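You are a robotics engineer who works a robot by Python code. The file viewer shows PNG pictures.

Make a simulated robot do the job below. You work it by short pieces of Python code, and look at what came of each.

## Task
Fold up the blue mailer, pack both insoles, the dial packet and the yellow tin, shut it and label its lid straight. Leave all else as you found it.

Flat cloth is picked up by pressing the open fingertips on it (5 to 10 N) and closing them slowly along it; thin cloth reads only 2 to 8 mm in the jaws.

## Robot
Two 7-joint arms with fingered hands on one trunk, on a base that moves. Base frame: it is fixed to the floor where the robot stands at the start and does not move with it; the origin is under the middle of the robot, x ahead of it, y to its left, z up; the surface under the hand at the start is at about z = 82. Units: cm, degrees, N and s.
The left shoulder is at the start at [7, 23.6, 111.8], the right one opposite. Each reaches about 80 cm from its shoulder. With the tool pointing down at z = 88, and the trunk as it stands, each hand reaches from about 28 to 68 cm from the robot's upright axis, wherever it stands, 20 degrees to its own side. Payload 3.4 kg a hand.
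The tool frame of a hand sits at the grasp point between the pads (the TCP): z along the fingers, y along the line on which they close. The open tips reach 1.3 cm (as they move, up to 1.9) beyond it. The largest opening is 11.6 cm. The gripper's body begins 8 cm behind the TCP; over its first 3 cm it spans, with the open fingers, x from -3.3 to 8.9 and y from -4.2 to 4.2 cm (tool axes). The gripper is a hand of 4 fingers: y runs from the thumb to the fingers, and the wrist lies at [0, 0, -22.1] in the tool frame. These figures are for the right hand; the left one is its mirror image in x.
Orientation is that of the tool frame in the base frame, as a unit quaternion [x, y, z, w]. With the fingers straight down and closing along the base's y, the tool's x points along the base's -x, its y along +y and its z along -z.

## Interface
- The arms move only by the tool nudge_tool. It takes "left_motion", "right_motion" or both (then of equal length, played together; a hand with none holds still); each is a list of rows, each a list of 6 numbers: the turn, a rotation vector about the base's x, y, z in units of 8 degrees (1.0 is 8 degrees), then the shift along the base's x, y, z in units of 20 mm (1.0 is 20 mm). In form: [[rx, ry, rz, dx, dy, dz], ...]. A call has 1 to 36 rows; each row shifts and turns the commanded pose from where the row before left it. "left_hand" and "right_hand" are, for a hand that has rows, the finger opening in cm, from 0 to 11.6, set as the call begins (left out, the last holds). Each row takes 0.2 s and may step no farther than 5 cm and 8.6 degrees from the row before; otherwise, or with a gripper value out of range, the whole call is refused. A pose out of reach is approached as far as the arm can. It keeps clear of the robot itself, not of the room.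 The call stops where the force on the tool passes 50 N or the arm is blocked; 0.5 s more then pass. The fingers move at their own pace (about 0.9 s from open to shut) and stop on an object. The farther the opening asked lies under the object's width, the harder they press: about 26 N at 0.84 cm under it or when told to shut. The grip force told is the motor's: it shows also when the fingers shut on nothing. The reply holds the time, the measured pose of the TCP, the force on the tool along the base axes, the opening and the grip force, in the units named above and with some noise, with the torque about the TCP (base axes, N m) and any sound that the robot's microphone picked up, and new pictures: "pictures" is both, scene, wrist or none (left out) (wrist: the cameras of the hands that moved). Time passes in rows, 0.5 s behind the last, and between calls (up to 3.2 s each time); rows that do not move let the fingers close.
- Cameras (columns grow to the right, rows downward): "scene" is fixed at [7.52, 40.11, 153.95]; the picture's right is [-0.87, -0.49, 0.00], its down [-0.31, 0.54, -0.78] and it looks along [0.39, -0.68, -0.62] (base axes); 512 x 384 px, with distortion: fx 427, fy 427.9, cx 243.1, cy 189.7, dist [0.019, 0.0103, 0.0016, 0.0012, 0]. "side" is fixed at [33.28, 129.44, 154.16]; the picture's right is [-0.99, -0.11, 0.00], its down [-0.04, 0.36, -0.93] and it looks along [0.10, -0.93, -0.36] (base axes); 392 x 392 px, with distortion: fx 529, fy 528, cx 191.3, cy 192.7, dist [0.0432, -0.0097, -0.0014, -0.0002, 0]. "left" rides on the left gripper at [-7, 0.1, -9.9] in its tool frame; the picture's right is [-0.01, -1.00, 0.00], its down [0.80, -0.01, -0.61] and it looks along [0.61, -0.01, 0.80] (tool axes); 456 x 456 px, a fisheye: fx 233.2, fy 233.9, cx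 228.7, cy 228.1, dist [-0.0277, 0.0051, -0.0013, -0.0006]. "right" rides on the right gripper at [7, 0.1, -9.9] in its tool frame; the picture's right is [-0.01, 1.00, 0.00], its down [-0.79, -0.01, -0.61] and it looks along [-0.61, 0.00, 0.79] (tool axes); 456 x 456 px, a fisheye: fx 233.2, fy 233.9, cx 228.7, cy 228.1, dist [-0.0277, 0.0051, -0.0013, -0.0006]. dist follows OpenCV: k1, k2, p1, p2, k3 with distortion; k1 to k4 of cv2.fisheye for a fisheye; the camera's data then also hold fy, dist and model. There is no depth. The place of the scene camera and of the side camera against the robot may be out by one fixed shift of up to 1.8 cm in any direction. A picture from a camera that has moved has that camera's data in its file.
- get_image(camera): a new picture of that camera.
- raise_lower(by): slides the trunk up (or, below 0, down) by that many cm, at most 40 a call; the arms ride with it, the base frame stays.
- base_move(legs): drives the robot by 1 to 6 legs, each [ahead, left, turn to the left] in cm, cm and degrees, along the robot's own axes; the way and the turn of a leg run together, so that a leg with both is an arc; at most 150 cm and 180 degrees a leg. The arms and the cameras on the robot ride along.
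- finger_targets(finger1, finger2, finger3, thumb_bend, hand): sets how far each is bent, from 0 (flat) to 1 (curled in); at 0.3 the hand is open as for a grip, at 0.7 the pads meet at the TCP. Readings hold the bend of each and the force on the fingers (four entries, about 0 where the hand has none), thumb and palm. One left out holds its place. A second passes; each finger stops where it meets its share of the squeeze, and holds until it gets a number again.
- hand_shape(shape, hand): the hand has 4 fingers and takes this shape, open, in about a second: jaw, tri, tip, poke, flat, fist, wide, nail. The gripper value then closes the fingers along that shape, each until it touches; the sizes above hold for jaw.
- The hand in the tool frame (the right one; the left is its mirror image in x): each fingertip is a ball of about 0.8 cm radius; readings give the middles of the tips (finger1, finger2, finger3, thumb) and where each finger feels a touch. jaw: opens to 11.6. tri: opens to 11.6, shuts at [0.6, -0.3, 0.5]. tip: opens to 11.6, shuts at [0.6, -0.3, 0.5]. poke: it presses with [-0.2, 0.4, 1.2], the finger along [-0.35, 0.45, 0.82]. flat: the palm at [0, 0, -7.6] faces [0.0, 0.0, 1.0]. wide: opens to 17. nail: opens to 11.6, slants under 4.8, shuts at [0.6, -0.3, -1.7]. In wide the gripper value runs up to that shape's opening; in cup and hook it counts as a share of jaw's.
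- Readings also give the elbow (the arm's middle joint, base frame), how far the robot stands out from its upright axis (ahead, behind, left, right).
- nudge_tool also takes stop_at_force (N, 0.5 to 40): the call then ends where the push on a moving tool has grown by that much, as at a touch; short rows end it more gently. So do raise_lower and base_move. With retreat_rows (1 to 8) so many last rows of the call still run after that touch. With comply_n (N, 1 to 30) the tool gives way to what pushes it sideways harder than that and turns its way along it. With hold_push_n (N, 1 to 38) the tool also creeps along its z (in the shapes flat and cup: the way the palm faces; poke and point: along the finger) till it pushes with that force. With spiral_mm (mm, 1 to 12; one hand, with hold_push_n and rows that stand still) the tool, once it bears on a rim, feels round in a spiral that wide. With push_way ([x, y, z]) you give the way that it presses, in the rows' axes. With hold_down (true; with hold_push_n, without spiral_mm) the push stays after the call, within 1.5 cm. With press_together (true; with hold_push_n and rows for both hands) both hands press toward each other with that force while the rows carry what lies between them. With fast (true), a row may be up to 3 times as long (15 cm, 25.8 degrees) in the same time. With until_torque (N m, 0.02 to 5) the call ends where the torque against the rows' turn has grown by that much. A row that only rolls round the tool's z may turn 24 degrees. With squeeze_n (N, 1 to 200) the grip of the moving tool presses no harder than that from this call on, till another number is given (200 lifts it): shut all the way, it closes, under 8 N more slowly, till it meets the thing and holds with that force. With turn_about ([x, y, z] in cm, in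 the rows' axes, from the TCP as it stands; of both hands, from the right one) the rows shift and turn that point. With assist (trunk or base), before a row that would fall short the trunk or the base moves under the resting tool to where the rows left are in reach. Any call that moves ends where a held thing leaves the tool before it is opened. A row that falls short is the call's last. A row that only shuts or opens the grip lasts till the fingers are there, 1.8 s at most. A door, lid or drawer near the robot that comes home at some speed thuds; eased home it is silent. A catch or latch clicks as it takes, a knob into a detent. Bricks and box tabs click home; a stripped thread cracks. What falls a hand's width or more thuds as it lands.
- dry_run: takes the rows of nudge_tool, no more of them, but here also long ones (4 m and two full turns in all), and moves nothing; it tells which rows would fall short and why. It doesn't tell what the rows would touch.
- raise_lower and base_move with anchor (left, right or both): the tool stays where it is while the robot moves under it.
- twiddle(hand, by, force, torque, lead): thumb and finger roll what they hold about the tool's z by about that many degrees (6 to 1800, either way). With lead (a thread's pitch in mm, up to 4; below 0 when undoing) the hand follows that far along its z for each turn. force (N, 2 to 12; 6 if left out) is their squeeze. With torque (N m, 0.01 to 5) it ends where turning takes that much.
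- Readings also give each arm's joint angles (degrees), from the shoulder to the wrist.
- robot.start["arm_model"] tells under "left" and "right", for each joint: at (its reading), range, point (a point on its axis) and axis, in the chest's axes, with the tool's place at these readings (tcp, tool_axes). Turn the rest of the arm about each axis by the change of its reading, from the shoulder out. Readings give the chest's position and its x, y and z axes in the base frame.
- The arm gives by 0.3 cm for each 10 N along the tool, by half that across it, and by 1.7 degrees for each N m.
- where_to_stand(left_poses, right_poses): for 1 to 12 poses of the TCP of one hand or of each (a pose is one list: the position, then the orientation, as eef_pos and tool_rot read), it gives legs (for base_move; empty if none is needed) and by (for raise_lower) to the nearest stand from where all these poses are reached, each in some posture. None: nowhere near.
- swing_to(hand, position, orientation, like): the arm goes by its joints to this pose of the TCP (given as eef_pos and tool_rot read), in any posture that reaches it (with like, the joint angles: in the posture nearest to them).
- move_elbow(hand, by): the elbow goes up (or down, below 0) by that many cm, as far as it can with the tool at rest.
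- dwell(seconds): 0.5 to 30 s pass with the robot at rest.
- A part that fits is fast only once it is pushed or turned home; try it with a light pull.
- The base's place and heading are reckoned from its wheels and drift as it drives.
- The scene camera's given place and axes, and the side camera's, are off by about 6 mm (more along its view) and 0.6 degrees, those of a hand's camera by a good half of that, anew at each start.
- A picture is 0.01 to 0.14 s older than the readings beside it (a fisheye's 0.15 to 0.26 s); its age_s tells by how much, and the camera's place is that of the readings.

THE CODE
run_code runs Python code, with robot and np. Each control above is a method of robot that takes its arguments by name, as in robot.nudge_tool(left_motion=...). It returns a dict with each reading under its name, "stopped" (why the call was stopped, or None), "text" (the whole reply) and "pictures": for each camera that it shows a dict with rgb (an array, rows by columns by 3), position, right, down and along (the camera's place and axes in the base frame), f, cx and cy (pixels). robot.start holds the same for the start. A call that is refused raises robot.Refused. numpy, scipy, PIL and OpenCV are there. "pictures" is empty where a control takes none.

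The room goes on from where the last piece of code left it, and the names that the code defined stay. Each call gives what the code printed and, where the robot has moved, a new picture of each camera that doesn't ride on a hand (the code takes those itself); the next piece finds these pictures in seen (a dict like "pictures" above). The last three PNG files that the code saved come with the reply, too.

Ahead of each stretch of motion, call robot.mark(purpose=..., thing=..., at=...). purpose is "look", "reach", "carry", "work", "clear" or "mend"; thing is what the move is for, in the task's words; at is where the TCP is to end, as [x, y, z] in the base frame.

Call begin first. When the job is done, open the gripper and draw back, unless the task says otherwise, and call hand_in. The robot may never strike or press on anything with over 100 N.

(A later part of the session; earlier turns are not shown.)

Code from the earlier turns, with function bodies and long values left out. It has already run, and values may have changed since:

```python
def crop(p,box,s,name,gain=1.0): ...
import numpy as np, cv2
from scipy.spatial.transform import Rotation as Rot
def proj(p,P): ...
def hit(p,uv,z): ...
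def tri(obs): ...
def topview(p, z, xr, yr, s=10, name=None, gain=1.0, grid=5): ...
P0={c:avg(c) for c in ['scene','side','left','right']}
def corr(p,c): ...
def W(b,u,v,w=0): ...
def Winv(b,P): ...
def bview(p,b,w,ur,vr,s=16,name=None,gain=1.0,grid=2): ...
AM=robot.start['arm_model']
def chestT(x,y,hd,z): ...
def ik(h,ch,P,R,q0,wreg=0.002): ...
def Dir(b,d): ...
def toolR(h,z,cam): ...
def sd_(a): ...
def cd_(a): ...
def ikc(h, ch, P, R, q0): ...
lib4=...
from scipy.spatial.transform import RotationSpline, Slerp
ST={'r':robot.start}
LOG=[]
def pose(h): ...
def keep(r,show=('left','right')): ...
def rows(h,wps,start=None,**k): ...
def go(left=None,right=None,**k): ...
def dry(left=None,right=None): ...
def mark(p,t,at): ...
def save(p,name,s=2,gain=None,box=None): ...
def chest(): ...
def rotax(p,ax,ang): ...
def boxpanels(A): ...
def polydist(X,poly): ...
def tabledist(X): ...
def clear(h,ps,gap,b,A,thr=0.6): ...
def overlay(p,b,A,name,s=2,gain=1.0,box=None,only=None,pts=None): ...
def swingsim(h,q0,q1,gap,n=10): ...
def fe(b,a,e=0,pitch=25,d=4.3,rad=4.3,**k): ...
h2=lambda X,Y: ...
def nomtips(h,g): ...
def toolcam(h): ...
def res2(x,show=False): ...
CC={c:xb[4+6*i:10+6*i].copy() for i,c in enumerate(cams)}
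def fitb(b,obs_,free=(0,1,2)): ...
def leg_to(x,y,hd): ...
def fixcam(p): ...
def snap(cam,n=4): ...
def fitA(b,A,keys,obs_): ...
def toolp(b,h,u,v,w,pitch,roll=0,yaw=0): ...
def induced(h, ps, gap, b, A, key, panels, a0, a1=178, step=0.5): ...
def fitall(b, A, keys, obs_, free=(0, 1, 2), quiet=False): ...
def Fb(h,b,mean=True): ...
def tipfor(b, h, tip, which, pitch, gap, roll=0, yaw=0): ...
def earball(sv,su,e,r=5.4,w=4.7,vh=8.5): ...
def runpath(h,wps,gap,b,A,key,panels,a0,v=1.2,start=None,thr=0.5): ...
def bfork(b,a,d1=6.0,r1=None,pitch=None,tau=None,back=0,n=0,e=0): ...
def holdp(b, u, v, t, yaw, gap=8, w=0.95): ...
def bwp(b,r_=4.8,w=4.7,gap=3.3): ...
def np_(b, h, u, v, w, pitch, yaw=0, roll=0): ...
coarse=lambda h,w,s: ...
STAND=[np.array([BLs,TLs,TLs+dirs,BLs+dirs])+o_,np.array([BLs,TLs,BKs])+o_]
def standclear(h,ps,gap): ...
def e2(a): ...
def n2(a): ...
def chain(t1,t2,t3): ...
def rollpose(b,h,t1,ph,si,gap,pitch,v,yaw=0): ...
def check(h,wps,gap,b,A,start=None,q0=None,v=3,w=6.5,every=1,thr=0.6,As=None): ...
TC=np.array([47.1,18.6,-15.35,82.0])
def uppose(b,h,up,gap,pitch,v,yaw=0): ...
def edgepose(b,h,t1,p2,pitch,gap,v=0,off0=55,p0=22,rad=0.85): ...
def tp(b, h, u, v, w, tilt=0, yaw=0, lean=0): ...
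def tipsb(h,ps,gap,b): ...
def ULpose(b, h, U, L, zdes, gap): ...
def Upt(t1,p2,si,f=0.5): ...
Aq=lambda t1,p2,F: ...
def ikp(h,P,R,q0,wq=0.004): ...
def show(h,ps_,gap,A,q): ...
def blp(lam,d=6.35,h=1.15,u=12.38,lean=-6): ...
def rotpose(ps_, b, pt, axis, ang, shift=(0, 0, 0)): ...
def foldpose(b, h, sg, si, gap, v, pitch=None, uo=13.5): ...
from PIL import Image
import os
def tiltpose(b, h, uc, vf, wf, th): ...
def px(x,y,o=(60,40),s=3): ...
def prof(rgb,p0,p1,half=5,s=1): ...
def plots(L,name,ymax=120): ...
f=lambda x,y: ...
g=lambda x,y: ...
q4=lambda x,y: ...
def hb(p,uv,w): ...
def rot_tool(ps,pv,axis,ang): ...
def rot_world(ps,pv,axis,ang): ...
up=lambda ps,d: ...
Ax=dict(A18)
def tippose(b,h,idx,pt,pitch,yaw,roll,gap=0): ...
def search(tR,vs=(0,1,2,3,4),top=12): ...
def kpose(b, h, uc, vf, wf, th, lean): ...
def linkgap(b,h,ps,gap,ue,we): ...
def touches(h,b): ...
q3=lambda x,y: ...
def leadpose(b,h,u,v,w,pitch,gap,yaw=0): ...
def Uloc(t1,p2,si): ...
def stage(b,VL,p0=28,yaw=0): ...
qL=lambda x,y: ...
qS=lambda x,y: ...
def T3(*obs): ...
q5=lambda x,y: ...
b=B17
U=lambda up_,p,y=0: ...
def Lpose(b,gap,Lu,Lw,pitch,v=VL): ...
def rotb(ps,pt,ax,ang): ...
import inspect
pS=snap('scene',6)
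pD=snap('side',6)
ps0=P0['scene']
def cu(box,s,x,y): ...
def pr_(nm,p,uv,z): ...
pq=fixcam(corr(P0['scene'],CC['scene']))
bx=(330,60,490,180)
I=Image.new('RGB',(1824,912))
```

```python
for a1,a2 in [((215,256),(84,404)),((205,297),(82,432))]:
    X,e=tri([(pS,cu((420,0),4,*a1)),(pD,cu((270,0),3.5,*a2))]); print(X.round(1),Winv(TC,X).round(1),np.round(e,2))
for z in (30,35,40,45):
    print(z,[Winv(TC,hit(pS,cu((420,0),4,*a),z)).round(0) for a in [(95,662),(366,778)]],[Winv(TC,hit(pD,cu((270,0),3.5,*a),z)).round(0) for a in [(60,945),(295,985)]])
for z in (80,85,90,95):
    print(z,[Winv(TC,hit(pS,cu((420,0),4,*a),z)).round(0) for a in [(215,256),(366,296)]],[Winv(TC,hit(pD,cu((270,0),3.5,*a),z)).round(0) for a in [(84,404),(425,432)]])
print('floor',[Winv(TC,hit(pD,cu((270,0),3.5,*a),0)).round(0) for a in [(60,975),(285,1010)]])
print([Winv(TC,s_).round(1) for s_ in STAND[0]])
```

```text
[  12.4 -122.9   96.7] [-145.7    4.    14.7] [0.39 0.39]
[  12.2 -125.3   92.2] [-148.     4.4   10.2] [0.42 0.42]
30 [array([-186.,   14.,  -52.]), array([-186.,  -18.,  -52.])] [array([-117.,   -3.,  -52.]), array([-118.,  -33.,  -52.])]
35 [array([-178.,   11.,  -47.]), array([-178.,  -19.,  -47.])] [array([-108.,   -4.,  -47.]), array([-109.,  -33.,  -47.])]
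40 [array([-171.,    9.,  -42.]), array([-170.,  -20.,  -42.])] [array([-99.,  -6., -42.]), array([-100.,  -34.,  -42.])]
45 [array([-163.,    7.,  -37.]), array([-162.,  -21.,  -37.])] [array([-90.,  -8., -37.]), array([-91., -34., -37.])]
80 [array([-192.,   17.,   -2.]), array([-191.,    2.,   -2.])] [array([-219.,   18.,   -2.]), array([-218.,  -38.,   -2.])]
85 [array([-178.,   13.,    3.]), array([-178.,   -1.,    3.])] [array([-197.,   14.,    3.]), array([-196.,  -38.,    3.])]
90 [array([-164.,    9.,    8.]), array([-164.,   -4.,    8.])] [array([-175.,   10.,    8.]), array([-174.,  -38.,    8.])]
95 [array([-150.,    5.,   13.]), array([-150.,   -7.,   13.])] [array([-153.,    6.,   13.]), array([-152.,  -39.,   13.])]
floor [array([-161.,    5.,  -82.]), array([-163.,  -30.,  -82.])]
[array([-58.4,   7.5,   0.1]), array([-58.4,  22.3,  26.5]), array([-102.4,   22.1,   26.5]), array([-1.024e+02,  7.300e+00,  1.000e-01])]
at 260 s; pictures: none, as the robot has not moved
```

```python
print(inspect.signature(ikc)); 
def chT(tu,tv,hd,z=111.8):
    P=W(TC,tu,tv,0); return chestT(P[0],P[1],TC[2]+hd,z)
def tpose(h,tu,tv,w,cam,lu=0,lv=0):
    # tool down; camera toward azimuth cam (0=front/-tv, 90=+tu, -90=-tu); wrist leaned toward +tu by lu, toward the front by lv
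    z=np.array([-np.tan(np.radians(lu)),np.tan(np.radians(lv)),-1.]); z/=np.linalg.norm(z)
    return W(TC,*(np.array([tu,tv,w])-0.48*z)),toolR(h,Dir(TC,z),Dir(TC,[sd_(cam),-cd_(cam),0]))
qR=np.array(ST['r']['right_joint angles']); qL=np.array(ST['r']['left_joint angles'])
def tryik(h,ch,ps,q0,nm=''):
    q,e1,e2,el=ik(h,ch,ps[0],ps[1],q0); print(nm,h,q.round(0),'err %.1f %.1f'%(e1,e2),'elbow',Winv(TC,el).round(0)); return q
for cam in (90,-90):
    q=tryik('right',chT(-15.2,-33,-6.25),tpose('right',-30,0,18,cam),qR,'ready %d'%cam)
    q=tryik('right',chT(-100,-26,0),tpose('right',-129,31.5,1.4,cam),q,'insA')
    q=tryik('right',chT(-100,-26,0),tpose('right',-127,23,1.4,cam),q,'insB')
    q=tryik('right',chT(-15.2,-33,-6.25),tpose('right',-13.3,11,1.2,cam),q,'box')
for cam in (0,45,90,-90):
    q=tryik('left',chT(-15.2,-33,-6.25),tpose('left',-5,2,18,cam),qL,'ready %d'%cam)
    q=tryik('left',chT(-100,-26,0),tpose('left',-118,10.3,1.5,cam),q,'tin')
    q=tryik('left',chT(-100,-26,0),tpose('left',-130,11,1.5,cam),q,'packet')
    q=tryik('left',chT(-106,-26,0),tpose('left',-130,11,1.5,cam),q,'packet106')
    q=tryik('left',chT(-15.2,-33,-6.25),tpose('left',-13.3,11,3,cam),q,'box')
for i,l in enumerate(LOG):
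    if i>0 and np.abs(np.array(l['robot x, y, heading'])-LOG[i-1]['robot x, y, heading']).max()>0.8: print(i,LOG[i-1]['clock'],l['clock'],LOG[i-1]['robot x, y, heading'],l['robot x, y, heading'],l['stopped'])
print(np.array([l['stands out'] for l in LOG]).min(0))
```

```text
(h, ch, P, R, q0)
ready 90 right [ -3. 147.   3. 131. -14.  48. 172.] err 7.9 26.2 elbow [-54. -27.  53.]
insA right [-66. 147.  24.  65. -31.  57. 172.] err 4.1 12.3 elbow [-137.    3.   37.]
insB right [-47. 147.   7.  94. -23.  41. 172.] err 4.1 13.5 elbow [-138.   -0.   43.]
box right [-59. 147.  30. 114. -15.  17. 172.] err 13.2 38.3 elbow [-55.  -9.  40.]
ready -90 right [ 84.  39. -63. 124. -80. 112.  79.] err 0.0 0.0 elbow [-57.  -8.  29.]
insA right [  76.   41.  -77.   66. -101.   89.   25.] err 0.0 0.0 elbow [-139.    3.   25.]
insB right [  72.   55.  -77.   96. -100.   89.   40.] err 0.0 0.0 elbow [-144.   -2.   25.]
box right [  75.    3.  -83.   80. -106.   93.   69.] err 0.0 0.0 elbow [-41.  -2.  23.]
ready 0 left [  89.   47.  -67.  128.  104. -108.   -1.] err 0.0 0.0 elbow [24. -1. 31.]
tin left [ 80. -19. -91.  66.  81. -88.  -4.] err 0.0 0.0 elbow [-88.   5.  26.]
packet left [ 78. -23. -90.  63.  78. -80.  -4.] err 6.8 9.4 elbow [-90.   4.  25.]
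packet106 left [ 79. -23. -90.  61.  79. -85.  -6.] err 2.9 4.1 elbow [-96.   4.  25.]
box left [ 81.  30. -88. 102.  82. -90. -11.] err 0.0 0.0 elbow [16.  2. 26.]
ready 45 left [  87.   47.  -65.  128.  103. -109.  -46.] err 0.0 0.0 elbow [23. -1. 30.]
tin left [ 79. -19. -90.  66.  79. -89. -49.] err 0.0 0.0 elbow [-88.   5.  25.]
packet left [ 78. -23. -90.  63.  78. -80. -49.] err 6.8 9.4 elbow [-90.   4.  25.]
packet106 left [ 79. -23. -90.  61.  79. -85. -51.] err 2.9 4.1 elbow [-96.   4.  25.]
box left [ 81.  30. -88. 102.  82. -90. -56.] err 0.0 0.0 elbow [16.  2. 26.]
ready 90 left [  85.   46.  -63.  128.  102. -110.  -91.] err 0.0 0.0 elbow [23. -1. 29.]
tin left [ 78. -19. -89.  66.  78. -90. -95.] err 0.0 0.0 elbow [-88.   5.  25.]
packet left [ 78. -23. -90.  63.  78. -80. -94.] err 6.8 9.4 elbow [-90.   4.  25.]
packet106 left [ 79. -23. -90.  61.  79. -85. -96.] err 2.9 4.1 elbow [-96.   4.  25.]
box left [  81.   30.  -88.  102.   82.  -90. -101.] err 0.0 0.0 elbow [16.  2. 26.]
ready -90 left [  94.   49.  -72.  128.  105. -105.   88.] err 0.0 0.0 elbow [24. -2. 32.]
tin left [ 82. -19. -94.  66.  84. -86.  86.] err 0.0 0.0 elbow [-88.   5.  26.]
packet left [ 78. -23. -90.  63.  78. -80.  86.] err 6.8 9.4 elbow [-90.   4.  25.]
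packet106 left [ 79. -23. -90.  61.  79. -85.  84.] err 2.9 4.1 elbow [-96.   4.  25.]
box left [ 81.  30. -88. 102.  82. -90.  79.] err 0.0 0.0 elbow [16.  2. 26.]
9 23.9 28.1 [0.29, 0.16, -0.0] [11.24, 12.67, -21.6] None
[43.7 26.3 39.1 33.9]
at 260 s; pictures: none, as the robot has not moved
```

```python
qr0=np.array([84,39,-63,124,-80,112,79.]); ql0=np.array([87,47,-65,128,103,-109,-46.])
def lpose(h,tu,tv,w,az,lean,cam):
    # wrist leaned by lean toward azimuth az (0=front, 90=+tu)
    z=np.array([-sd_(lean)*sd_(az),sd_(lean)*cd_(az),-cd_(lean)])
    return W(TC,*(np.array([tu,tv,w])-0.48*z)),toolR(h,Dir(TC,z),Dir(TC,[sd_(cam),-cd_(cam),0]))
for st in [(-90,-26,0),(-93,-26,0),(-96,-26,0),(-90,-28,-6),(-93,-28,-6),(-90,-29,-10),(-93,-29,-10)]:
    ch=chT(*st); o=[]
    for nm,ps in [('A',tpose('right',-128,31.5,1.4,-90)),('B',tpose('right',-126,23,1.4,-90)),('pk',tpose('right',-130,11,1.5,0)),('pk90',tpose('right',-130,11,1.5,-90))]:
        q,e1,e2,el=ik('right',ch,*ps,qr0); o.append('%s e%.1f el%s q4 %d'%(nm,e1,Winv(TC,el).round(0),q[3]))
    for ln in range(0,45,5):
        q,e1,e2,el=ik('left',ch,*lpose('left',-118,10.3,1.5,60,ln,60),ql0)
        if e1<0.05 and q[1]>-21: break
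    print(st,' | '.join(o),'|| L lean',ln,q.round(0))
# how the real arm placed its elbow so far
for l in LOG[::8]:
    x,y,hd=l['robot x, y, heading']; bb=np.array([x,y,hd,0]); print(Winv(bb,l['right_eef_pos']).round(0),Winv(bb,l['right_elbow']).round(0),l['stands out'],l['right_joint angles'])
```

```text
(-90, -26, 0) A e0.0 el[-131.    1.   25.] q4 58 | B e0.0 el[-137.   -5.   25.] q4 91 | pk e0.0 el[-141.  -17.   30.] q4 117 | pk90 e0.0 el[-141.  -17.   30.] q4 117 || L lean 30 [ 74. -19. -94.  76.  57. -64. -50.]
(-93, -26, 0) A e0.0 el[-134.    2.   25.] q4 62 | B e0.0 el[-139.   -4.   25.] q4 93 | pk e0.0 el[-144.  -16.   29.] q4 120 | pk90 e0.0 el[-144.  -16.   29.] q4 120 || L lean 20 [ 77. -19. -92.  73.  67. -72. -56.]
(-96, -26, 0) A e0.0 el[-136.    2.   25.] q4 64 | B e0.0 el[-141.   -3.   25.] q4 95 | pk e0.0 el[-147.  -14.   28.] q4 123 | pk90 e0.0 el[-147.  -14.   28.] q4 123 || L lean 10 [ 79. -20. -91.  69.  74. -80. -61.]
(-90, -28, -6) A e0.0 el[-125.    1.   26.] q4 28 | B e0.0 el[-135.   -6.   25.] q4 77 | pk e0.0 el[-141.  -17.   27.] q4 107 | pk90 e0.0 el[-141.  -17.   27.] q4 107 || L lean 20 [ 78. -18. -91.  67.  68. -71. -57.]
(-93, -28, -6) A e0.0 el[-128.    1.   26.] q4 35 | B e0.0 el[-137.   -5.   25.] q4 79 | pk e0.0 el[-143.  -16.   26.] q4 110 | pk90 e0.0 el[-143.  -16.   26.] q4 110 || L lean 10 [ 79. -19. -90.  62.  75. -79. -62.]
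(-90, -29, -10) A e1.2 el[-121.    0.   27.] q4 11 | B e0.0 el[-133.   -7.   25.] q4 67 | pk e0.0 el[-140.  -18.   25.] q4 101 | pk90 e0.0 el[-140.  -18.   26.] q4 101 || L lean 15 [ 79. -17. -90.  63.  72. -75. -59.]
(-93, -29, -10) A e0.8 el[-122.    0.   27.] q4 11 | B e0.0 el[-135.   -6.   25.] q4 69 | pk e0.0 el[-143.  -17.   25.] q4 104 | pk90 e0.0 el[-143.  -17.   25.] q4 104 || L lean 5 [ 80. -18. -89.  57.  78. -84. -65.]
[-18.  48.  85.] [-40.  28. 104.] [65.8, 26.3, 39.1, 47.2] [66.2, 41.9, -69.1, 98.5, -106.8, 96.5, 137.6]
[-2. 47. 85.] [-29.  32. 103.] [52.0, 26.3, 50.3, 35.4] [68.6, 16.2, -72.1, 87.7, -111.5, 100.2, 162.6]
[ 0. 43. 83.] [-28.  32. 102.] [47.8, 26.3, 51.7, 34.0] [67.8, 14.6, -75.9, 93.0, -111.4, 98.7, 149.3]
[ 1. 43. 84.] [-28.  33. 102.] [62.0, 26.3, 53.2, 33.9] [67.6, 14.6, -75.9, 93.4, -111.6, 98.8, 149.2]
[-0. 39. 85.] [-32.  28.  96.] [58.5, 26.3, 51.7, 37.7] [52.2, 23.0, -81.3, 128.5, -160.0, 102.8, 172.2]
[-3. 34. 87.] [-42.  18.  95.] [45.0, 26.3, 44.2, 49.3] [27.9, 45.8, -43.2, 133.6, -109.0, 73.6, 159.0]
[-8. 40. 90.] [-43.  11.  93.] [44.7, 26.3, 50.6, 50.9] [5.1, 47.2, -18.2, 116.1, -68.4, 59.8, 111.7]
[-6. 35. 91.] [-42.   6.  92.] [44.8, 26.3, 52.1, 50.3] [-13.4, 45.3, -14.5, 124.5, -54.9, 48.3, 131.5]
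[-6. 42. 86.] [-34.  29. 100.] [46.7, 26.3, 51.2, 40.9] [58.5, 27.9, -62.7, 107.9, -111.9, 103.6, 154.1]
[-5. 47. 85.] [-37.  27.  99.] [49.7, 26.3, 50.2, 43.7] [55.8, 35.6, -77.1, 124.0, -153.4, 86.4, 162.2]
[-5. 48. 87.] [-43.  24. 102.] [51.2, 26.3, 50.2, 49.6] [57.9, 49.5, -68.9, 118.2, -114.4, 57.1, 138.3]
[-5. 48. 86.] [-42.  25. 102.] [51.0, 26.3, 56.0, 48.9] [58.9, 47.9, -71.5, 117.5, -118.5, 58.7, 140.1]
[-5. 48. 86.] [-42.  24. 102.] [51.1, 26.3, 56.6, 48.8] [58.7, 47.8, -71.3, 117.6, -119.2, 59.1, 140.6]
at 260 s; pictures: none, as the robot has not moved
```

```python
def RF(): x,y,hd=ST['r']['robot x, y, heading']; return np.array([x,y,hd,82.])
def fpose(F,h,u,v,w,az,lean,cam):
    z=np.array([-sd_(lean)*sd_(az),sd_(lean)*cd_(az),-cd_(lean)])
    return W(F,*(np.array([u,v,w])-0.48*z)),toolR(h,Dir(F,z),Dir(F,[sd_(cam),-cd_(cam),0]))
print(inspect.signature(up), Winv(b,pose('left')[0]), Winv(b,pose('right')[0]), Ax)
def sh(ps,F,d): return (ps[0]+Dir(F,d),ps[1])
def blend(a,c,f): return Slerp([0,1],Rot.from_matrix([a[1],c[1]]))(f).as_matrix()
L0=pose('left'); R0=pose('right')
Lr=fpose(RF(),'left',3,34,20,55,22,55); Rr=fpose(RF(),'right',-22,36,19,0,20,-90)
print(Winv(b,Lr[0]),Winv(b,Rr[0]))
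wl=[sh(L0,b,(-0.2,0,3)),(L0[0]+Dir(b,(-0.3,-0.5,8.5)),blend(L0,Lr,0.1)),(L0[0]+Dir(b,(-2.5,-3.5,14)),blend(L0,Lr,0.5)),Lr]
wr=[sh(R0,b,(0,-0.7,2.5)),(R0[0]+Dir(b,(0,-3,7.5)),blend(R0,Rr,0.08)),(R0[0]+Dir(b,(-4,-7.5,12.5)),blend(R0,Rr,0.5)),Rr]
rl,ql=check('left',wl,4.6,b,Ax); rr,qr=check('right',wr,4.0,b,Ax)
print(len(rl),len(rr),standclear('right',Rr,4))
```

```text
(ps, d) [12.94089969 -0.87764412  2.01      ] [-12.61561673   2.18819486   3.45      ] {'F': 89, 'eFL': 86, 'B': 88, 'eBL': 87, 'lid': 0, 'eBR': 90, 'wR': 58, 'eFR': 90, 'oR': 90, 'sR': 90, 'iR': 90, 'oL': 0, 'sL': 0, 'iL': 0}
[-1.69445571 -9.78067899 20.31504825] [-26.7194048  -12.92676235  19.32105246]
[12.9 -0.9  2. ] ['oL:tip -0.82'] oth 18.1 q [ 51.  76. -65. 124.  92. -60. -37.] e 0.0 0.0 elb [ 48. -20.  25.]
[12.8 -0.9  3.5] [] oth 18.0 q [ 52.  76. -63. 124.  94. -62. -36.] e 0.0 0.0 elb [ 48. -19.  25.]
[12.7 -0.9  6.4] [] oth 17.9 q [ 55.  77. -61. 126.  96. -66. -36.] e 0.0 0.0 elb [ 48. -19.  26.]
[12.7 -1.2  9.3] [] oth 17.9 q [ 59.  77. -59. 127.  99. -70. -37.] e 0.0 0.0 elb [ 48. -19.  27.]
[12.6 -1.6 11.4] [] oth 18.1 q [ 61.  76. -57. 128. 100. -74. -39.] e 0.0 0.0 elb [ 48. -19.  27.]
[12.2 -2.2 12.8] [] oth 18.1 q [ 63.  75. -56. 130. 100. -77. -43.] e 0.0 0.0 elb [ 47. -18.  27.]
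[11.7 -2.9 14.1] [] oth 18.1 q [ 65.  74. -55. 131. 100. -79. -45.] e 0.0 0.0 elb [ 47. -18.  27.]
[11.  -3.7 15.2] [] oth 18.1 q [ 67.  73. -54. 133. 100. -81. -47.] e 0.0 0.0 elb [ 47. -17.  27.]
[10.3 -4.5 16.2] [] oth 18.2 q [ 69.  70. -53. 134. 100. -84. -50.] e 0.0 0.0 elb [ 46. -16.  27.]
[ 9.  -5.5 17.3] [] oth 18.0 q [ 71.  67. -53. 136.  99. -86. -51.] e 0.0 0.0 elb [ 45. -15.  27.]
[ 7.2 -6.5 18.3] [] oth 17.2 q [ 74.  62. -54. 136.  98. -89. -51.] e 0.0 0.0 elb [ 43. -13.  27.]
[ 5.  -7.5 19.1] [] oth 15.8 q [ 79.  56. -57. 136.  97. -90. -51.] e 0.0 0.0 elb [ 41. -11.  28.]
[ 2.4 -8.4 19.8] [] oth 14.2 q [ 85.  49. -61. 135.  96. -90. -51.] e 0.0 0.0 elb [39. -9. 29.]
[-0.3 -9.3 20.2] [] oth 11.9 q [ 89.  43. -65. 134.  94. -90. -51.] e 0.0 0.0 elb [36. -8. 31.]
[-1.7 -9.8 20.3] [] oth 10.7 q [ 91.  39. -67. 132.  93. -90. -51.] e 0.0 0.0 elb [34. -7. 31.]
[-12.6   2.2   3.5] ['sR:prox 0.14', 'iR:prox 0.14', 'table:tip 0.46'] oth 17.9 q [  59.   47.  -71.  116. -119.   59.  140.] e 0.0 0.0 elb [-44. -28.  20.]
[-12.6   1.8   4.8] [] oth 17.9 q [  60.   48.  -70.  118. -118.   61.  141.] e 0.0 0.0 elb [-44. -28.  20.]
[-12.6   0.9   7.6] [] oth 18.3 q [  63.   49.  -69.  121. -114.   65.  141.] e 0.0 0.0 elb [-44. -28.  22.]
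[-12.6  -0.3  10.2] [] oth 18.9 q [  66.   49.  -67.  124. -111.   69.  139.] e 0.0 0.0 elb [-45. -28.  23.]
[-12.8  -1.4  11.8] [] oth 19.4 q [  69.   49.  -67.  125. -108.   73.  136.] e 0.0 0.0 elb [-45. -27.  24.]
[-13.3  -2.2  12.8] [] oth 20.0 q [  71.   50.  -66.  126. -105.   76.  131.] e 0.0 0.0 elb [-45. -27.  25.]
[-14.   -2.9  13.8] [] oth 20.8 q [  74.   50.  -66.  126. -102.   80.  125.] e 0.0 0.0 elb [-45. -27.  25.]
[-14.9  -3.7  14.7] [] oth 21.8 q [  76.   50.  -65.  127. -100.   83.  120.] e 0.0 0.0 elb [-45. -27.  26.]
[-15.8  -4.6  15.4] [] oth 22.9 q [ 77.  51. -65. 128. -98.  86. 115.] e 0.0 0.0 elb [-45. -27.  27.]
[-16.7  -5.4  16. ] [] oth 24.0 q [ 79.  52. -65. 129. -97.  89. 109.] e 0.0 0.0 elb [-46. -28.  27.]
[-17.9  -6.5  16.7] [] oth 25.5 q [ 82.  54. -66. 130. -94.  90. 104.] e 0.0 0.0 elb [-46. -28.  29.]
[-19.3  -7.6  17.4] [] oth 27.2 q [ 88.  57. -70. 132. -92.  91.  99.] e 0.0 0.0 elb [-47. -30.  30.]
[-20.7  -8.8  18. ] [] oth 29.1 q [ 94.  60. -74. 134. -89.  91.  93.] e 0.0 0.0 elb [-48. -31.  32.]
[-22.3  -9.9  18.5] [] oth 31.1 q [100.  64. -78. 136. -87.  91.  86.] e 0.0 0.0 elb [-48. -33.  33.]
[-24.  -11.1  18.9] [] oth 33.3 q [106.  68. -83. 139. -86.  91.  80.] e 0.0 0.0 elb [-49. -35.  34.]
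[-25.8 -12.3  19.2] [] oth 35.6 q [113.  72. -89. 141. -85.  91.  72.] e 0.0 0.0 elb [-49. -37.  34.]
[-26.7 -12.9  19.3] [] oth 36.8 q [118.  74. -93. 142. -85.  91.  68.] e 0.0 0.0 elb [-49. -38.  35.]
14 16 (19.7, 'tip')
at 260 s; pictures: none, as the robot has not moved
```

```python
Ax.update(oL=90,sL=90,iL=90)
Lr=fpose(RF(),'left',4,35,20,55,20,55); Rr=fpose(RF(),'right',-22,38.5,20,0,8,-90)
wl=[sh(L0,b,(-0.2,0,3.3)),(L0[0]+Dir(b,(-0.4,-0.5,9)),blend(L0,Lr,0.12)),(L0[0]+Dir(b,(-3,-3.5,14.5)),blend(L0,Lr,0.55)),Lr]
wr=[sh(R0,b,(0,-0.7,2.8)),(R0[0]+Dir(b,(0,-2.8,7.8)),blend(R0,Rr,0.1)),(R0[0]+Dir(b,(-4,-6.5,13)),blend(R0,Rr,0.5)),Rr]
rl=rows('left',wl,n=13); rr=rows('right',wr,n=13)
print(np.linalg.norm(np.array(rr)[:,:3],axis=1).max()*8,np.linalg.norm(np.array(rl)[:,:3],axis=1).max()*8)
rl_,ql=check('left',wl,4.6,b,Ax,every=3); rr_,qr=check('right',wr,4.0,b,Ax,every=3)
if np.linalg.norm(np.array(rr)[:,:3],axis=1).max()*8>8.5: rl=rows('left',wl,n=15); rr=rows('right',wr,n=15)
d=dry(rl,rr)
```

```text
7.574145331757613 6.770345179506756
[12.9 -0.9  2. ] ['oL:prox 0.40', 'sL:prox 0.03', 'iL:prox 0.03'] oth 18.1 q [ 51.  76. -65. 124.  92. -60. -37.] e 0.0 0.0 elb [ 48. -20.  25.]
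[12.6 -1.1  9.2] [] oth 17.9 q [ 59.  77. -59. 127.  99. -71. -37.] e 0.0 0.0 elb [ 48. -19.  26.]
[11.6 -2.6 14.1] [] oth 18.0 q [ 66.  73. -55. 130. 100. -80. -45.] e 0.0 0.0 elb [ 47. -17.  27.]
[ 9.2 -4.9 17.1] [] oth 17.9 q [ 72.  66. -54. 134.  99. -88. -51.] e 0.0 0.0 elb [ 45. -15.  27.]
[ 3.2 -7.4 19.7] [] oth 14.4 q [ 87.  51. -64. 133.  97. -90. -53.] e 0.0 0.0 elb [39. -9. 30.]
[-0.9 -8.6 20.3] [] oth 11.2 q [ 93.  41. -69. 130.  95. -90. -54.] e 0.0 0.0 elb [35. -7. 32.]
[-12.6   2.2   3.5] ['sR:prox 0.14', 'iR:prox 0.14', 'table:tip 0.46'] oth 17.9 q [  59.   47.  -71.  116. -119.   59.  140.] e 0.0 0.0 elb [-44. -28.  20.]
[-12.6  -0.2  10.5] [] oth 19.0 q [  67.   49.  -67.  123. -109.   70.  137.] e 0.0 0.0 elb [-45. -27.  23.]
[-14.3  -2.6  14.5] [] oth 21.3 q [ 74.  49. -65. 122. -97.  82. 119.] e 0.0 0.0 elb [-45. -27.  26.]
[-17.6  -5.   17.1] [] oth 25.2 q [ 83.  51. -67. 121. -88.  90. 101.] e 0.0 0.0 elb [-45. -27.  29.]
[-22.3  -7.9  19.3] [] oth 31.1 q [106.  58. -86. 123. -77.  91.  80.] e 0.0 0.0 elb [-47. -31.  35.]
[-27.2 -10.4  20.3] [] oth 37.0 q [ 130.   64. -108.  126.  -72.   91.   60.] e 0.0 0.0 elb [-48. -35.  39.]
dry [13, 13] every row is in reach
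left fingertips at the last pose, as now bent (base frame): [[42.9, 4.7, 100.7], [43.8, 1.2, 101.9], [46.1, 1.8, 102.2], [45.4, 5.2, 100.8]]
right fingertips at the last pose, as now bent (base frame): [[37.0, -23.2, 101.4], [38.3, -19.7, 101.3], [40.0, -20.3, 101.9], [38.7, -23.8, 101.9]]
at 260 s; pictures: scene, side
```

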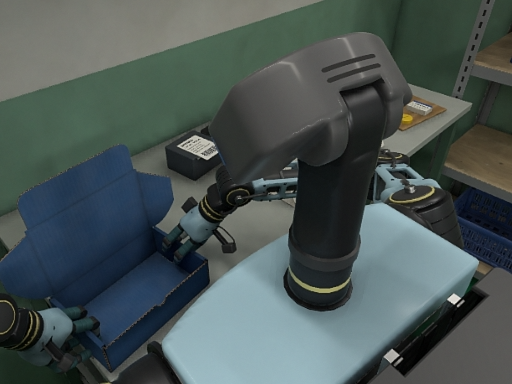

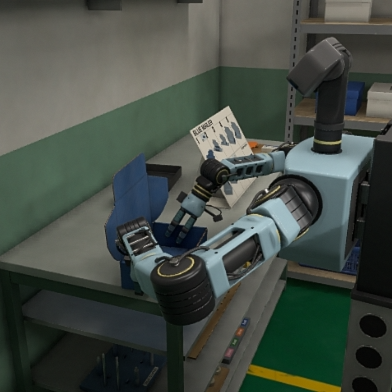

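```python
mark('clear','blue mailer',Rr[0])
r=go(rl,rr,left_hand=4.6,right_hand=4.0)
print(r['stands out'],r['chest position'],Winv(TC,r['right_elbow']),Winv(TC,r['left_elbow']))
pL=snap('left',4); pR=snap('right',4); pS=snap('scene',6); pD=snap('side',6)
def two(pL,pR,name,g=1.2):
    I=Image.new('RGB',(1824,912)); 
    for i,p_ in enumerate((pL,pR)):
        I.paste(Image.fromarray(np.clip(p_['rgb'].astype(float)*g,0,255).astype(np.uint8)).resize((912,912),Image.LANCZOS),(912*i,0))
    I.save(name)
two(pL,pR,'a.png'); overlay(pS,b,Ax,'b.png',3,1.2,(0,130,260,384))
```

```text
t 264.6 stopped: None
  | left joints allow a turn about the tool's z of: [110.0, -220.0]
  | right joints allow a turn about the tool's z of: [110.0, -230.0]
  | stops so far: 1
  left P [45.33, 3.62, 101.64] F [-0.2, -0.2, -0.3] T [0.0, 0.01, 0.0] gap 4.59 grip 0.0 ff [0.1, 0.2, 0.0, 0.0, 0.0, 0.0] q [84.4, 37.9, -61.5, 131.3, 91.3, -96.2, -53.1]
  right P [38.89, -21.9, 101.97] F [0.6, 0.3, 0.6] T [0.02, 0.01, -0.01] gap 4.0 grip 0.0 ff [0.0, 0.0, 0.0, 0.0, 0.1, 0.0] q [89.8, 62.8, -64.3, 126.9, -81.3, 106.9, 64.2]
[44.3, 26.3, 45.5, 53.7] [11.42, 12.51, 111.61] [-64.31276161 -16.80495446  30.85      ] [19.79591182  0.94338503 28.87      ]
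at 265 s; pictures: scene, side, a.png, b.png
```

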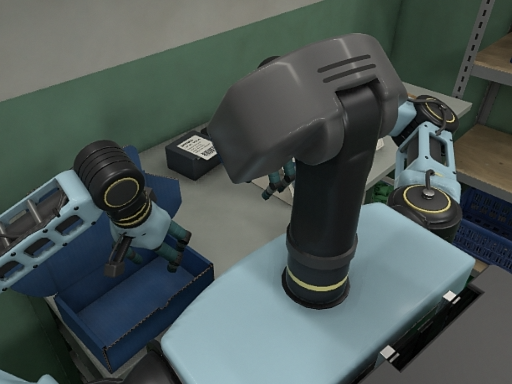

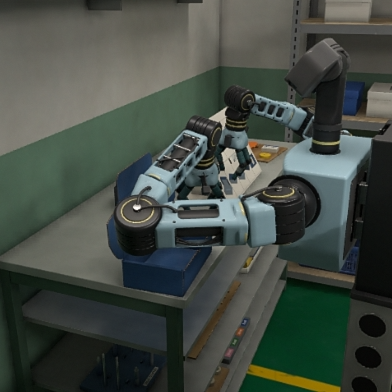

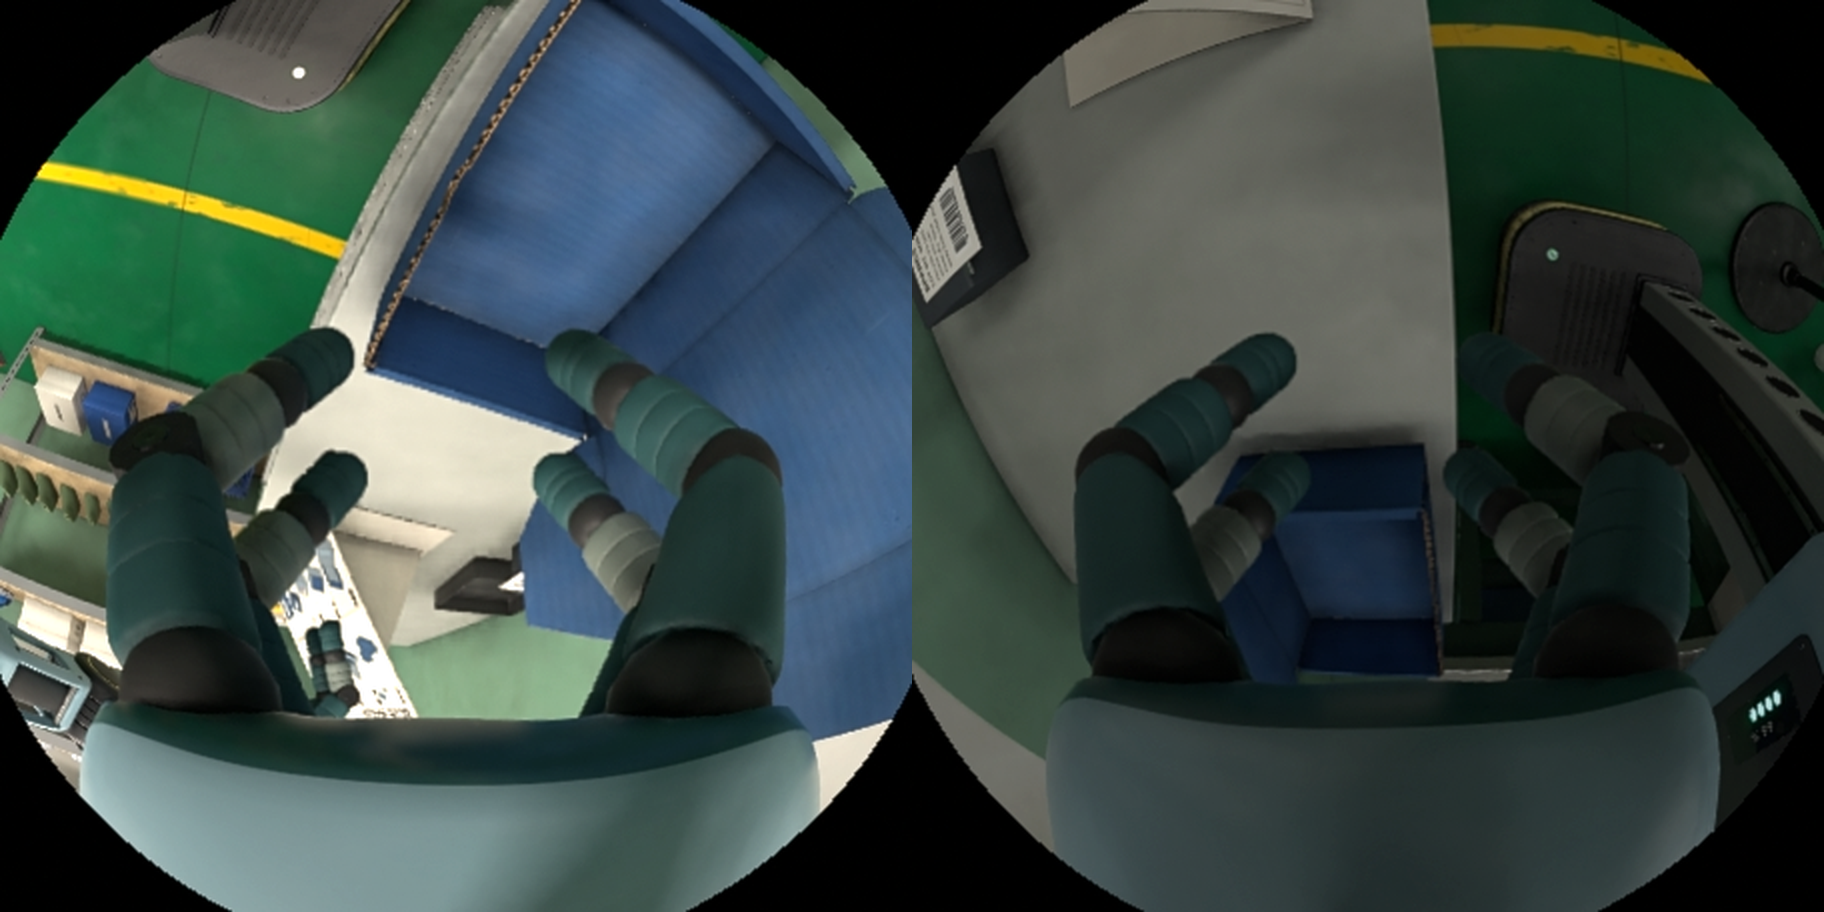

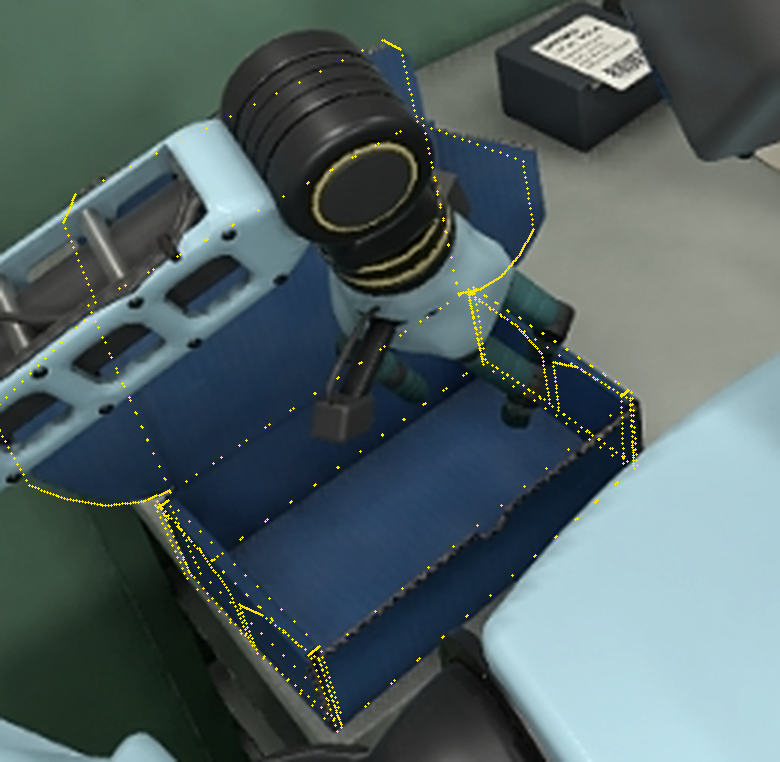

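```python
F=RF()
X,e=tri([(pL,cu((0,0),2,298,72)),(pR,cu((0,0),2,1552-912,254))]); print('led',Winv(F,X)+[0,0,82],e)
zb=X[2]
for a in [(150,60),(175,85),(230,105),(290,112),(335,95),(370,55),(410,0)]: print('L',(Winv(F,hit(pL,cu((0,0),2,*a),zb-3))).round(1))
for a in [(1493,330),(1497,250),(1510,218),(1540,203),(1600,208),(1660,225),(1698,255),(1700,290)]: print('R',(Winv(F,hit(pR,cu((0,0),2,a[0]-912,a[1]),zb-3))).round(1))
for z in (0,5,10): print(z,[Winv(TC,hit(pL,cu((0,0),2,*a),z)).round(0) for a in [(50,337),(120,363),(200,388)]])
for z in (45,50,55): print(z,[Winv(TC,hit(pL,cu((0,0),2,*a),z)).round(0) for a in [(0,447),(60,467),(110,483)]])
crop(pL,(0,140,170,370),5,'a.png',1.2); crop(pR,(0,50,110,190),7,'b.png',1.8)
def frontal(p,O,ex,ey,wd,ht,s,name,gain=1.):
    xs=(np.arange(int(wd*s))+.5)/s; ys=(np.arange(int(ht*s))+.5)/s; Y_,X_=np.meshgrid(ys,xs,indexing='ij')
    uv=proj(p,O+X_[...,None]*ex+Y_[...,None]*ey).astype(np.float32)
    I=Image.fromarray(np.clip(cv2.remap(p['rgb'],uv[...,0],uv[...,1],cv2.INTER_CUBIC).astype(float)*gain,0,255).astype(np.uint8))
    if name: I.save(name)
    return I
S0=STAND[0]; exs=(S0[2]-S0[1])/np.linalg.norm(S0[2]-S0[1]); eys=(S0[0]-S0[1])/np.linalg.norm(S0[0]-S0[1])
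crop(pD,(180,90,300,210),8,'c.png',1.1)
```

```text
led [-12.41621847  13.99857586  24.10806171] [0.3771348662807103, 0.37705836249455654]
L [-20.7 -17.8 -60.9]
L [-24.4  -9.9 -60.9]
L [-24.7   3.5 -60.9]
L [-21.4  15.5 -60.9]
L [-14.6  21.6 -60.9]
L [ -4.7  22.9 -60.9]
L [  7.9  22.7 -60.9]
R [  6.   23.8 -60.9]
R [-11.1  24.7 -60.9]
R [-17.9  22.7 -60.9]
R [-21.8  17.1 -60.9]
R [-23.    4.9 -60.9]
R [-22.4  -8.9 -60.9]
R [-18.3 -19.6 -60.9]
R [-10.8 -22.1 -60.9]
0 [array([-155., -105.,  -82.]), array([-158.,  -68.,  -82.]), array([-158.,  -32.,  -82.])]
5 [array([-148., -100.,  -77.]), array([-151.,  -65.,  -77.]), array([-151.,  -30.,  -77.])]
10 [array([-141.,  -96.,  -72.]), array([-144.,  -62.,  -72.]), array([-144.,  -29.,  -72.])]
45 [array([-171., -110.,  -37.]), array([-168.,  -77.,  -37.]), array([-166.,  -54.,  -37.])]
50 [array([-158., -102.,  -32.]), array([-155.,  -71.,  -32.]), array([-154.,  -50.,  -32.])]
55 [array([-145.,  -93.,  -27.]), array([-142.,  -65.,  -27.]), array([-141.,  -46.,  -27.])]
at 265 s; pictures: a.png, b.png, c.png
```

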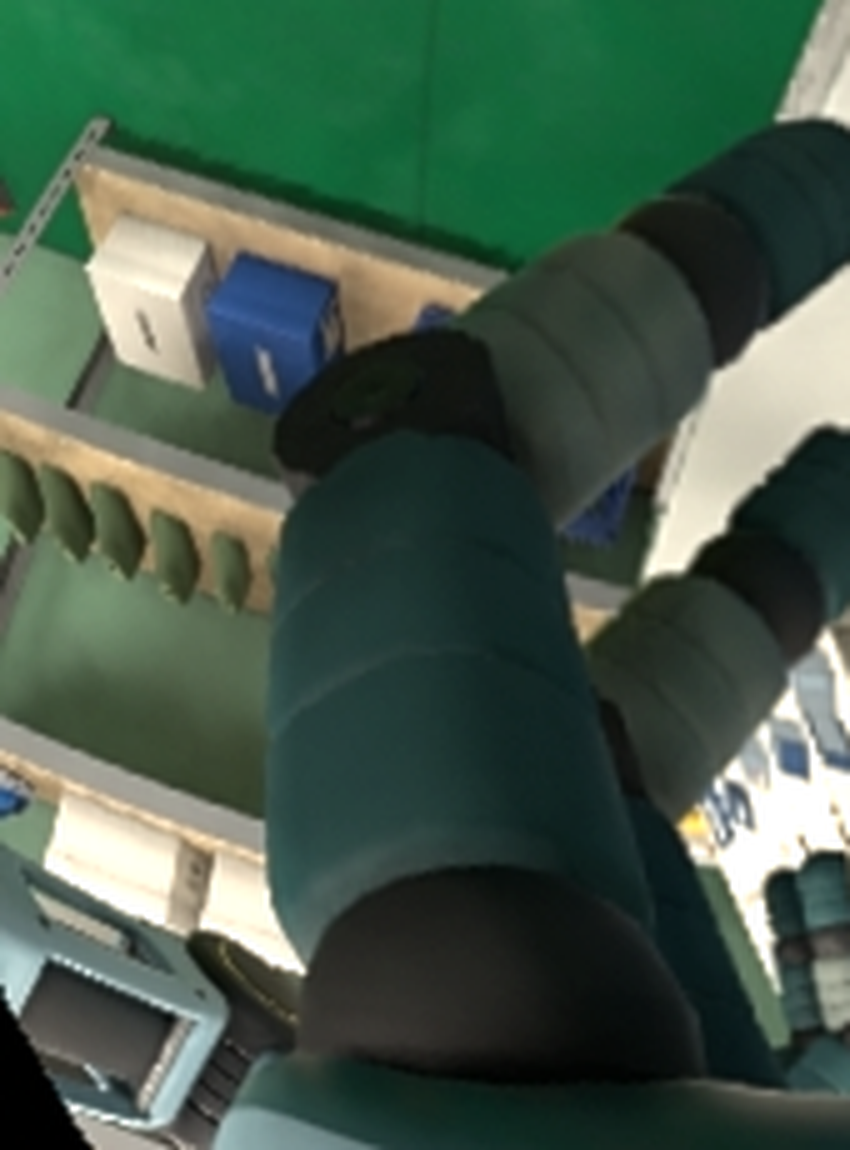

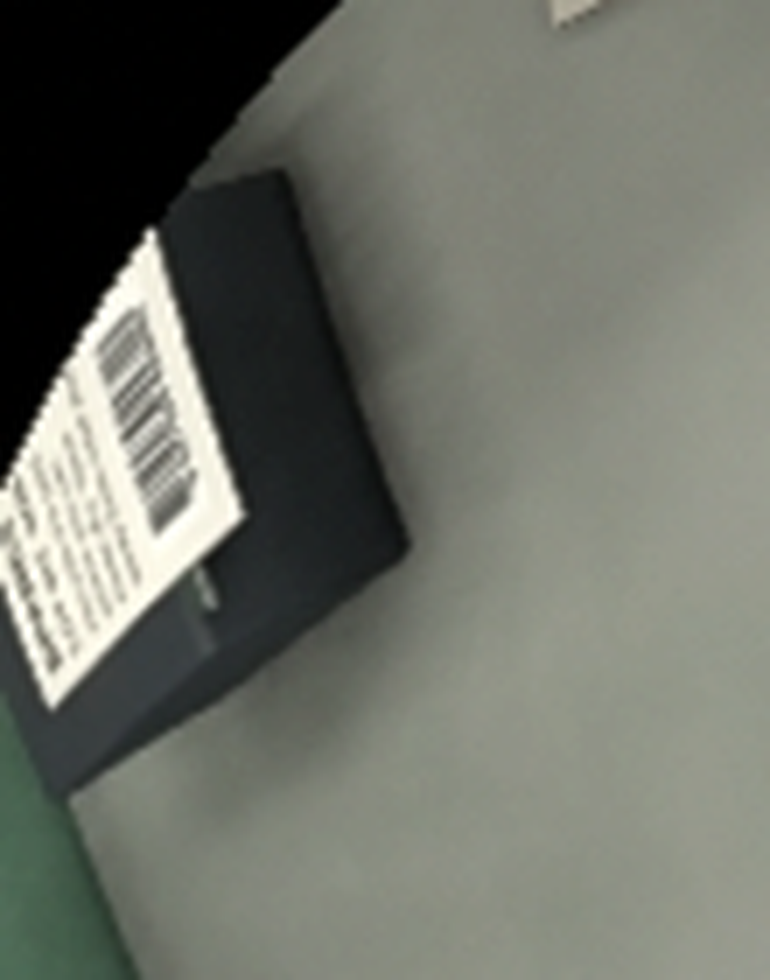

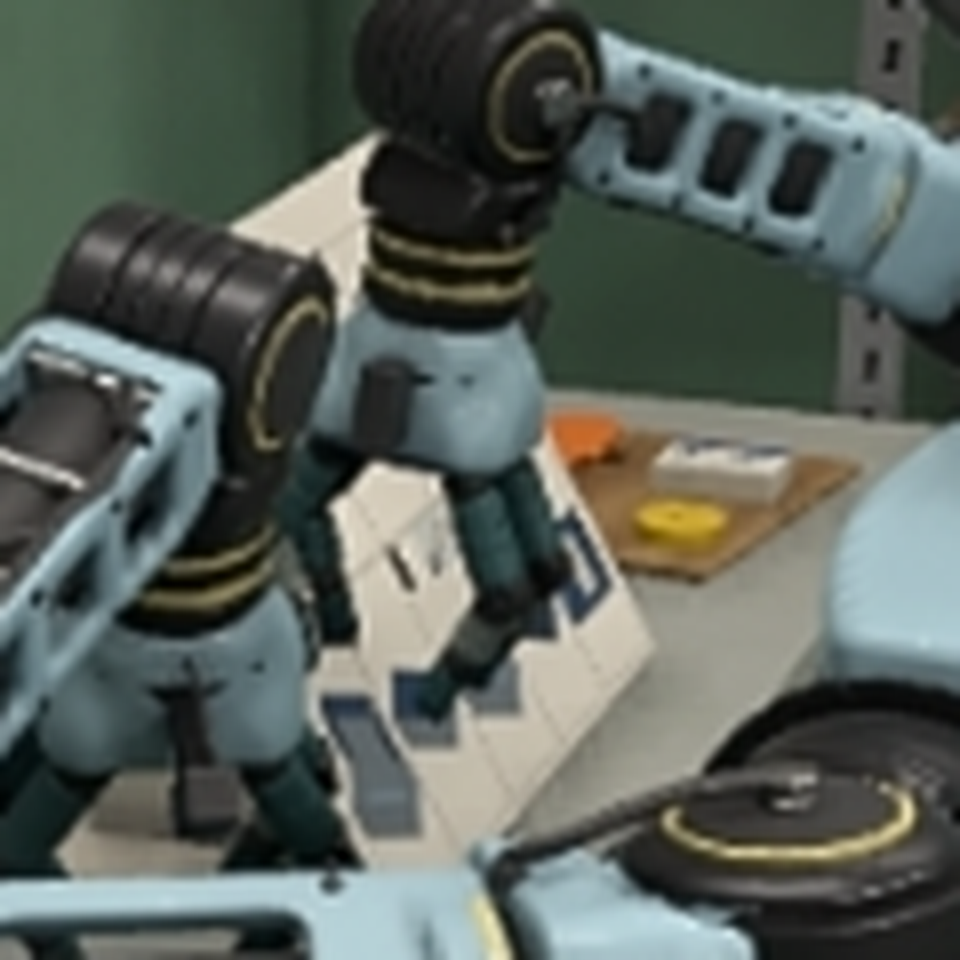

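```python
pL_box,pR_box,pS_box,pD_box=pL,pR,pS,pD; HOME=RF().copy(); b_home=np.array(b).copy()
tg=W(TC,-89.3,-28.6,0); lg=leg_to(tg[0],tg[1],TC[2]-3.5); print(lg,Winv(TC,hit(pL,cu((0,140),5,103,120),0)))
F1=np.array([tg[0],tg[1],TC[2]-3.5,82.])
def carried(ps,F0,F1): 
    return W(F1,*Winv(F0,ps[0])),Rot.from_euler('z',F1[2]-F0[2],degrees=True).as_matrix()@ps[1]
for f in np.linspace(0,1,9):
    Ff=HOME+(F1-HOME)*f
    print([ (standclear(h,carried(pose(h),HOME,Ff),4.6),clear(h,carried(pose(h),HOME,Ff),4.6,b,Ax,3)) for h in ('left','right')])
```

```text
[10.68884595486463, -73.44366455773702, 2.75] [-151.1142535  -109.32774823  -82.        ]
[((42.4, 'tip'), []), ((17.9, 'tip'), [])]
[((33.9, 'tip'), []), ((11.3, 'tip'), [])]
[((25.8, 'tip'), []), ((8.9, 'tip'), [])]
[((18.0, 'tip'), []), ((8.2, 'tip'), [])]
[((10.8, 'tip'), []), ((7.6, 'tip'), [])]
[((7.8, 'tip'), []), ((6.9, 'tip'), [])]
[((7.3, 'tip'), []), ((6.3, 'tip'), [])]
[((6.8, 'tip'), []), ((5.7, 'tip'), [])]
[((6.3, 'tip'), []), ((10.3, 'tip'), [])]
at 265 s; pictures: none, as the robot has not moved
```

```python
mark('reach','insoles',carried(pose('right'),HOME,F1)[0])
r=keep(robot.base_move(legs=[lg]))
print(r['robot x, y, heading'],Winv(TC,RF()[[0,1,3]]),r['stands out'])
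pL=snap('left',6); pR=snap('right',6); pS=snap('scene',6); pD=snap('side',6)
two(pL,pR,'a.png')
I1=bview(pL,TC,0.5,(-152,-100),(-4,44),17,None,1.1,4); I2=bview(pR,TC,0.5,(-152,-100),(-4,44),17,None,1.5,4)
I=Image.new('RGB',(I1.width*2,I1.height)); I.paste(I1,(0,0)); I.paste(I2,(I1.width,0)); I.save('b.png')
frontal(pL,S0[1]-exs*2-eys*2,exs,eys,48,34,28,'c.png')
```

```text
t 268.9 stopped: None
  | stops so far: 1
  left P [29.65, -69.57, 101.54] F [-0.3, 0.5, -0.2] T [0.0, 0.0, 0.01] gap 4.59 grip 0.0 ff [0.1, 0.1, 0.1, 0.0, 0.0, 0.0] q [84.4, 37.9, -61.5, 131.3, 91.2, -96.2, -53.1]
  right P [23.6, -95.16, 102.07] F [0.1, 0.0, -0.1] T [-0.03, -0.02, -0.03] gap 4.0 grip 0.0 ff [0.0, 0.0, 0.1, 0.0, 0.0, 0.1] q [89.8, 62.7, -64.3, 126.9, -81.3, 106.9, 64.2]
[-4.68, -61.04, -20.7] [-90.50591101 -28.85096312   0.        ] [44.3, 26.3, 45.6, 53.6]
at 269 s; pictures: scene, side, a.png, b.png, c.png
```

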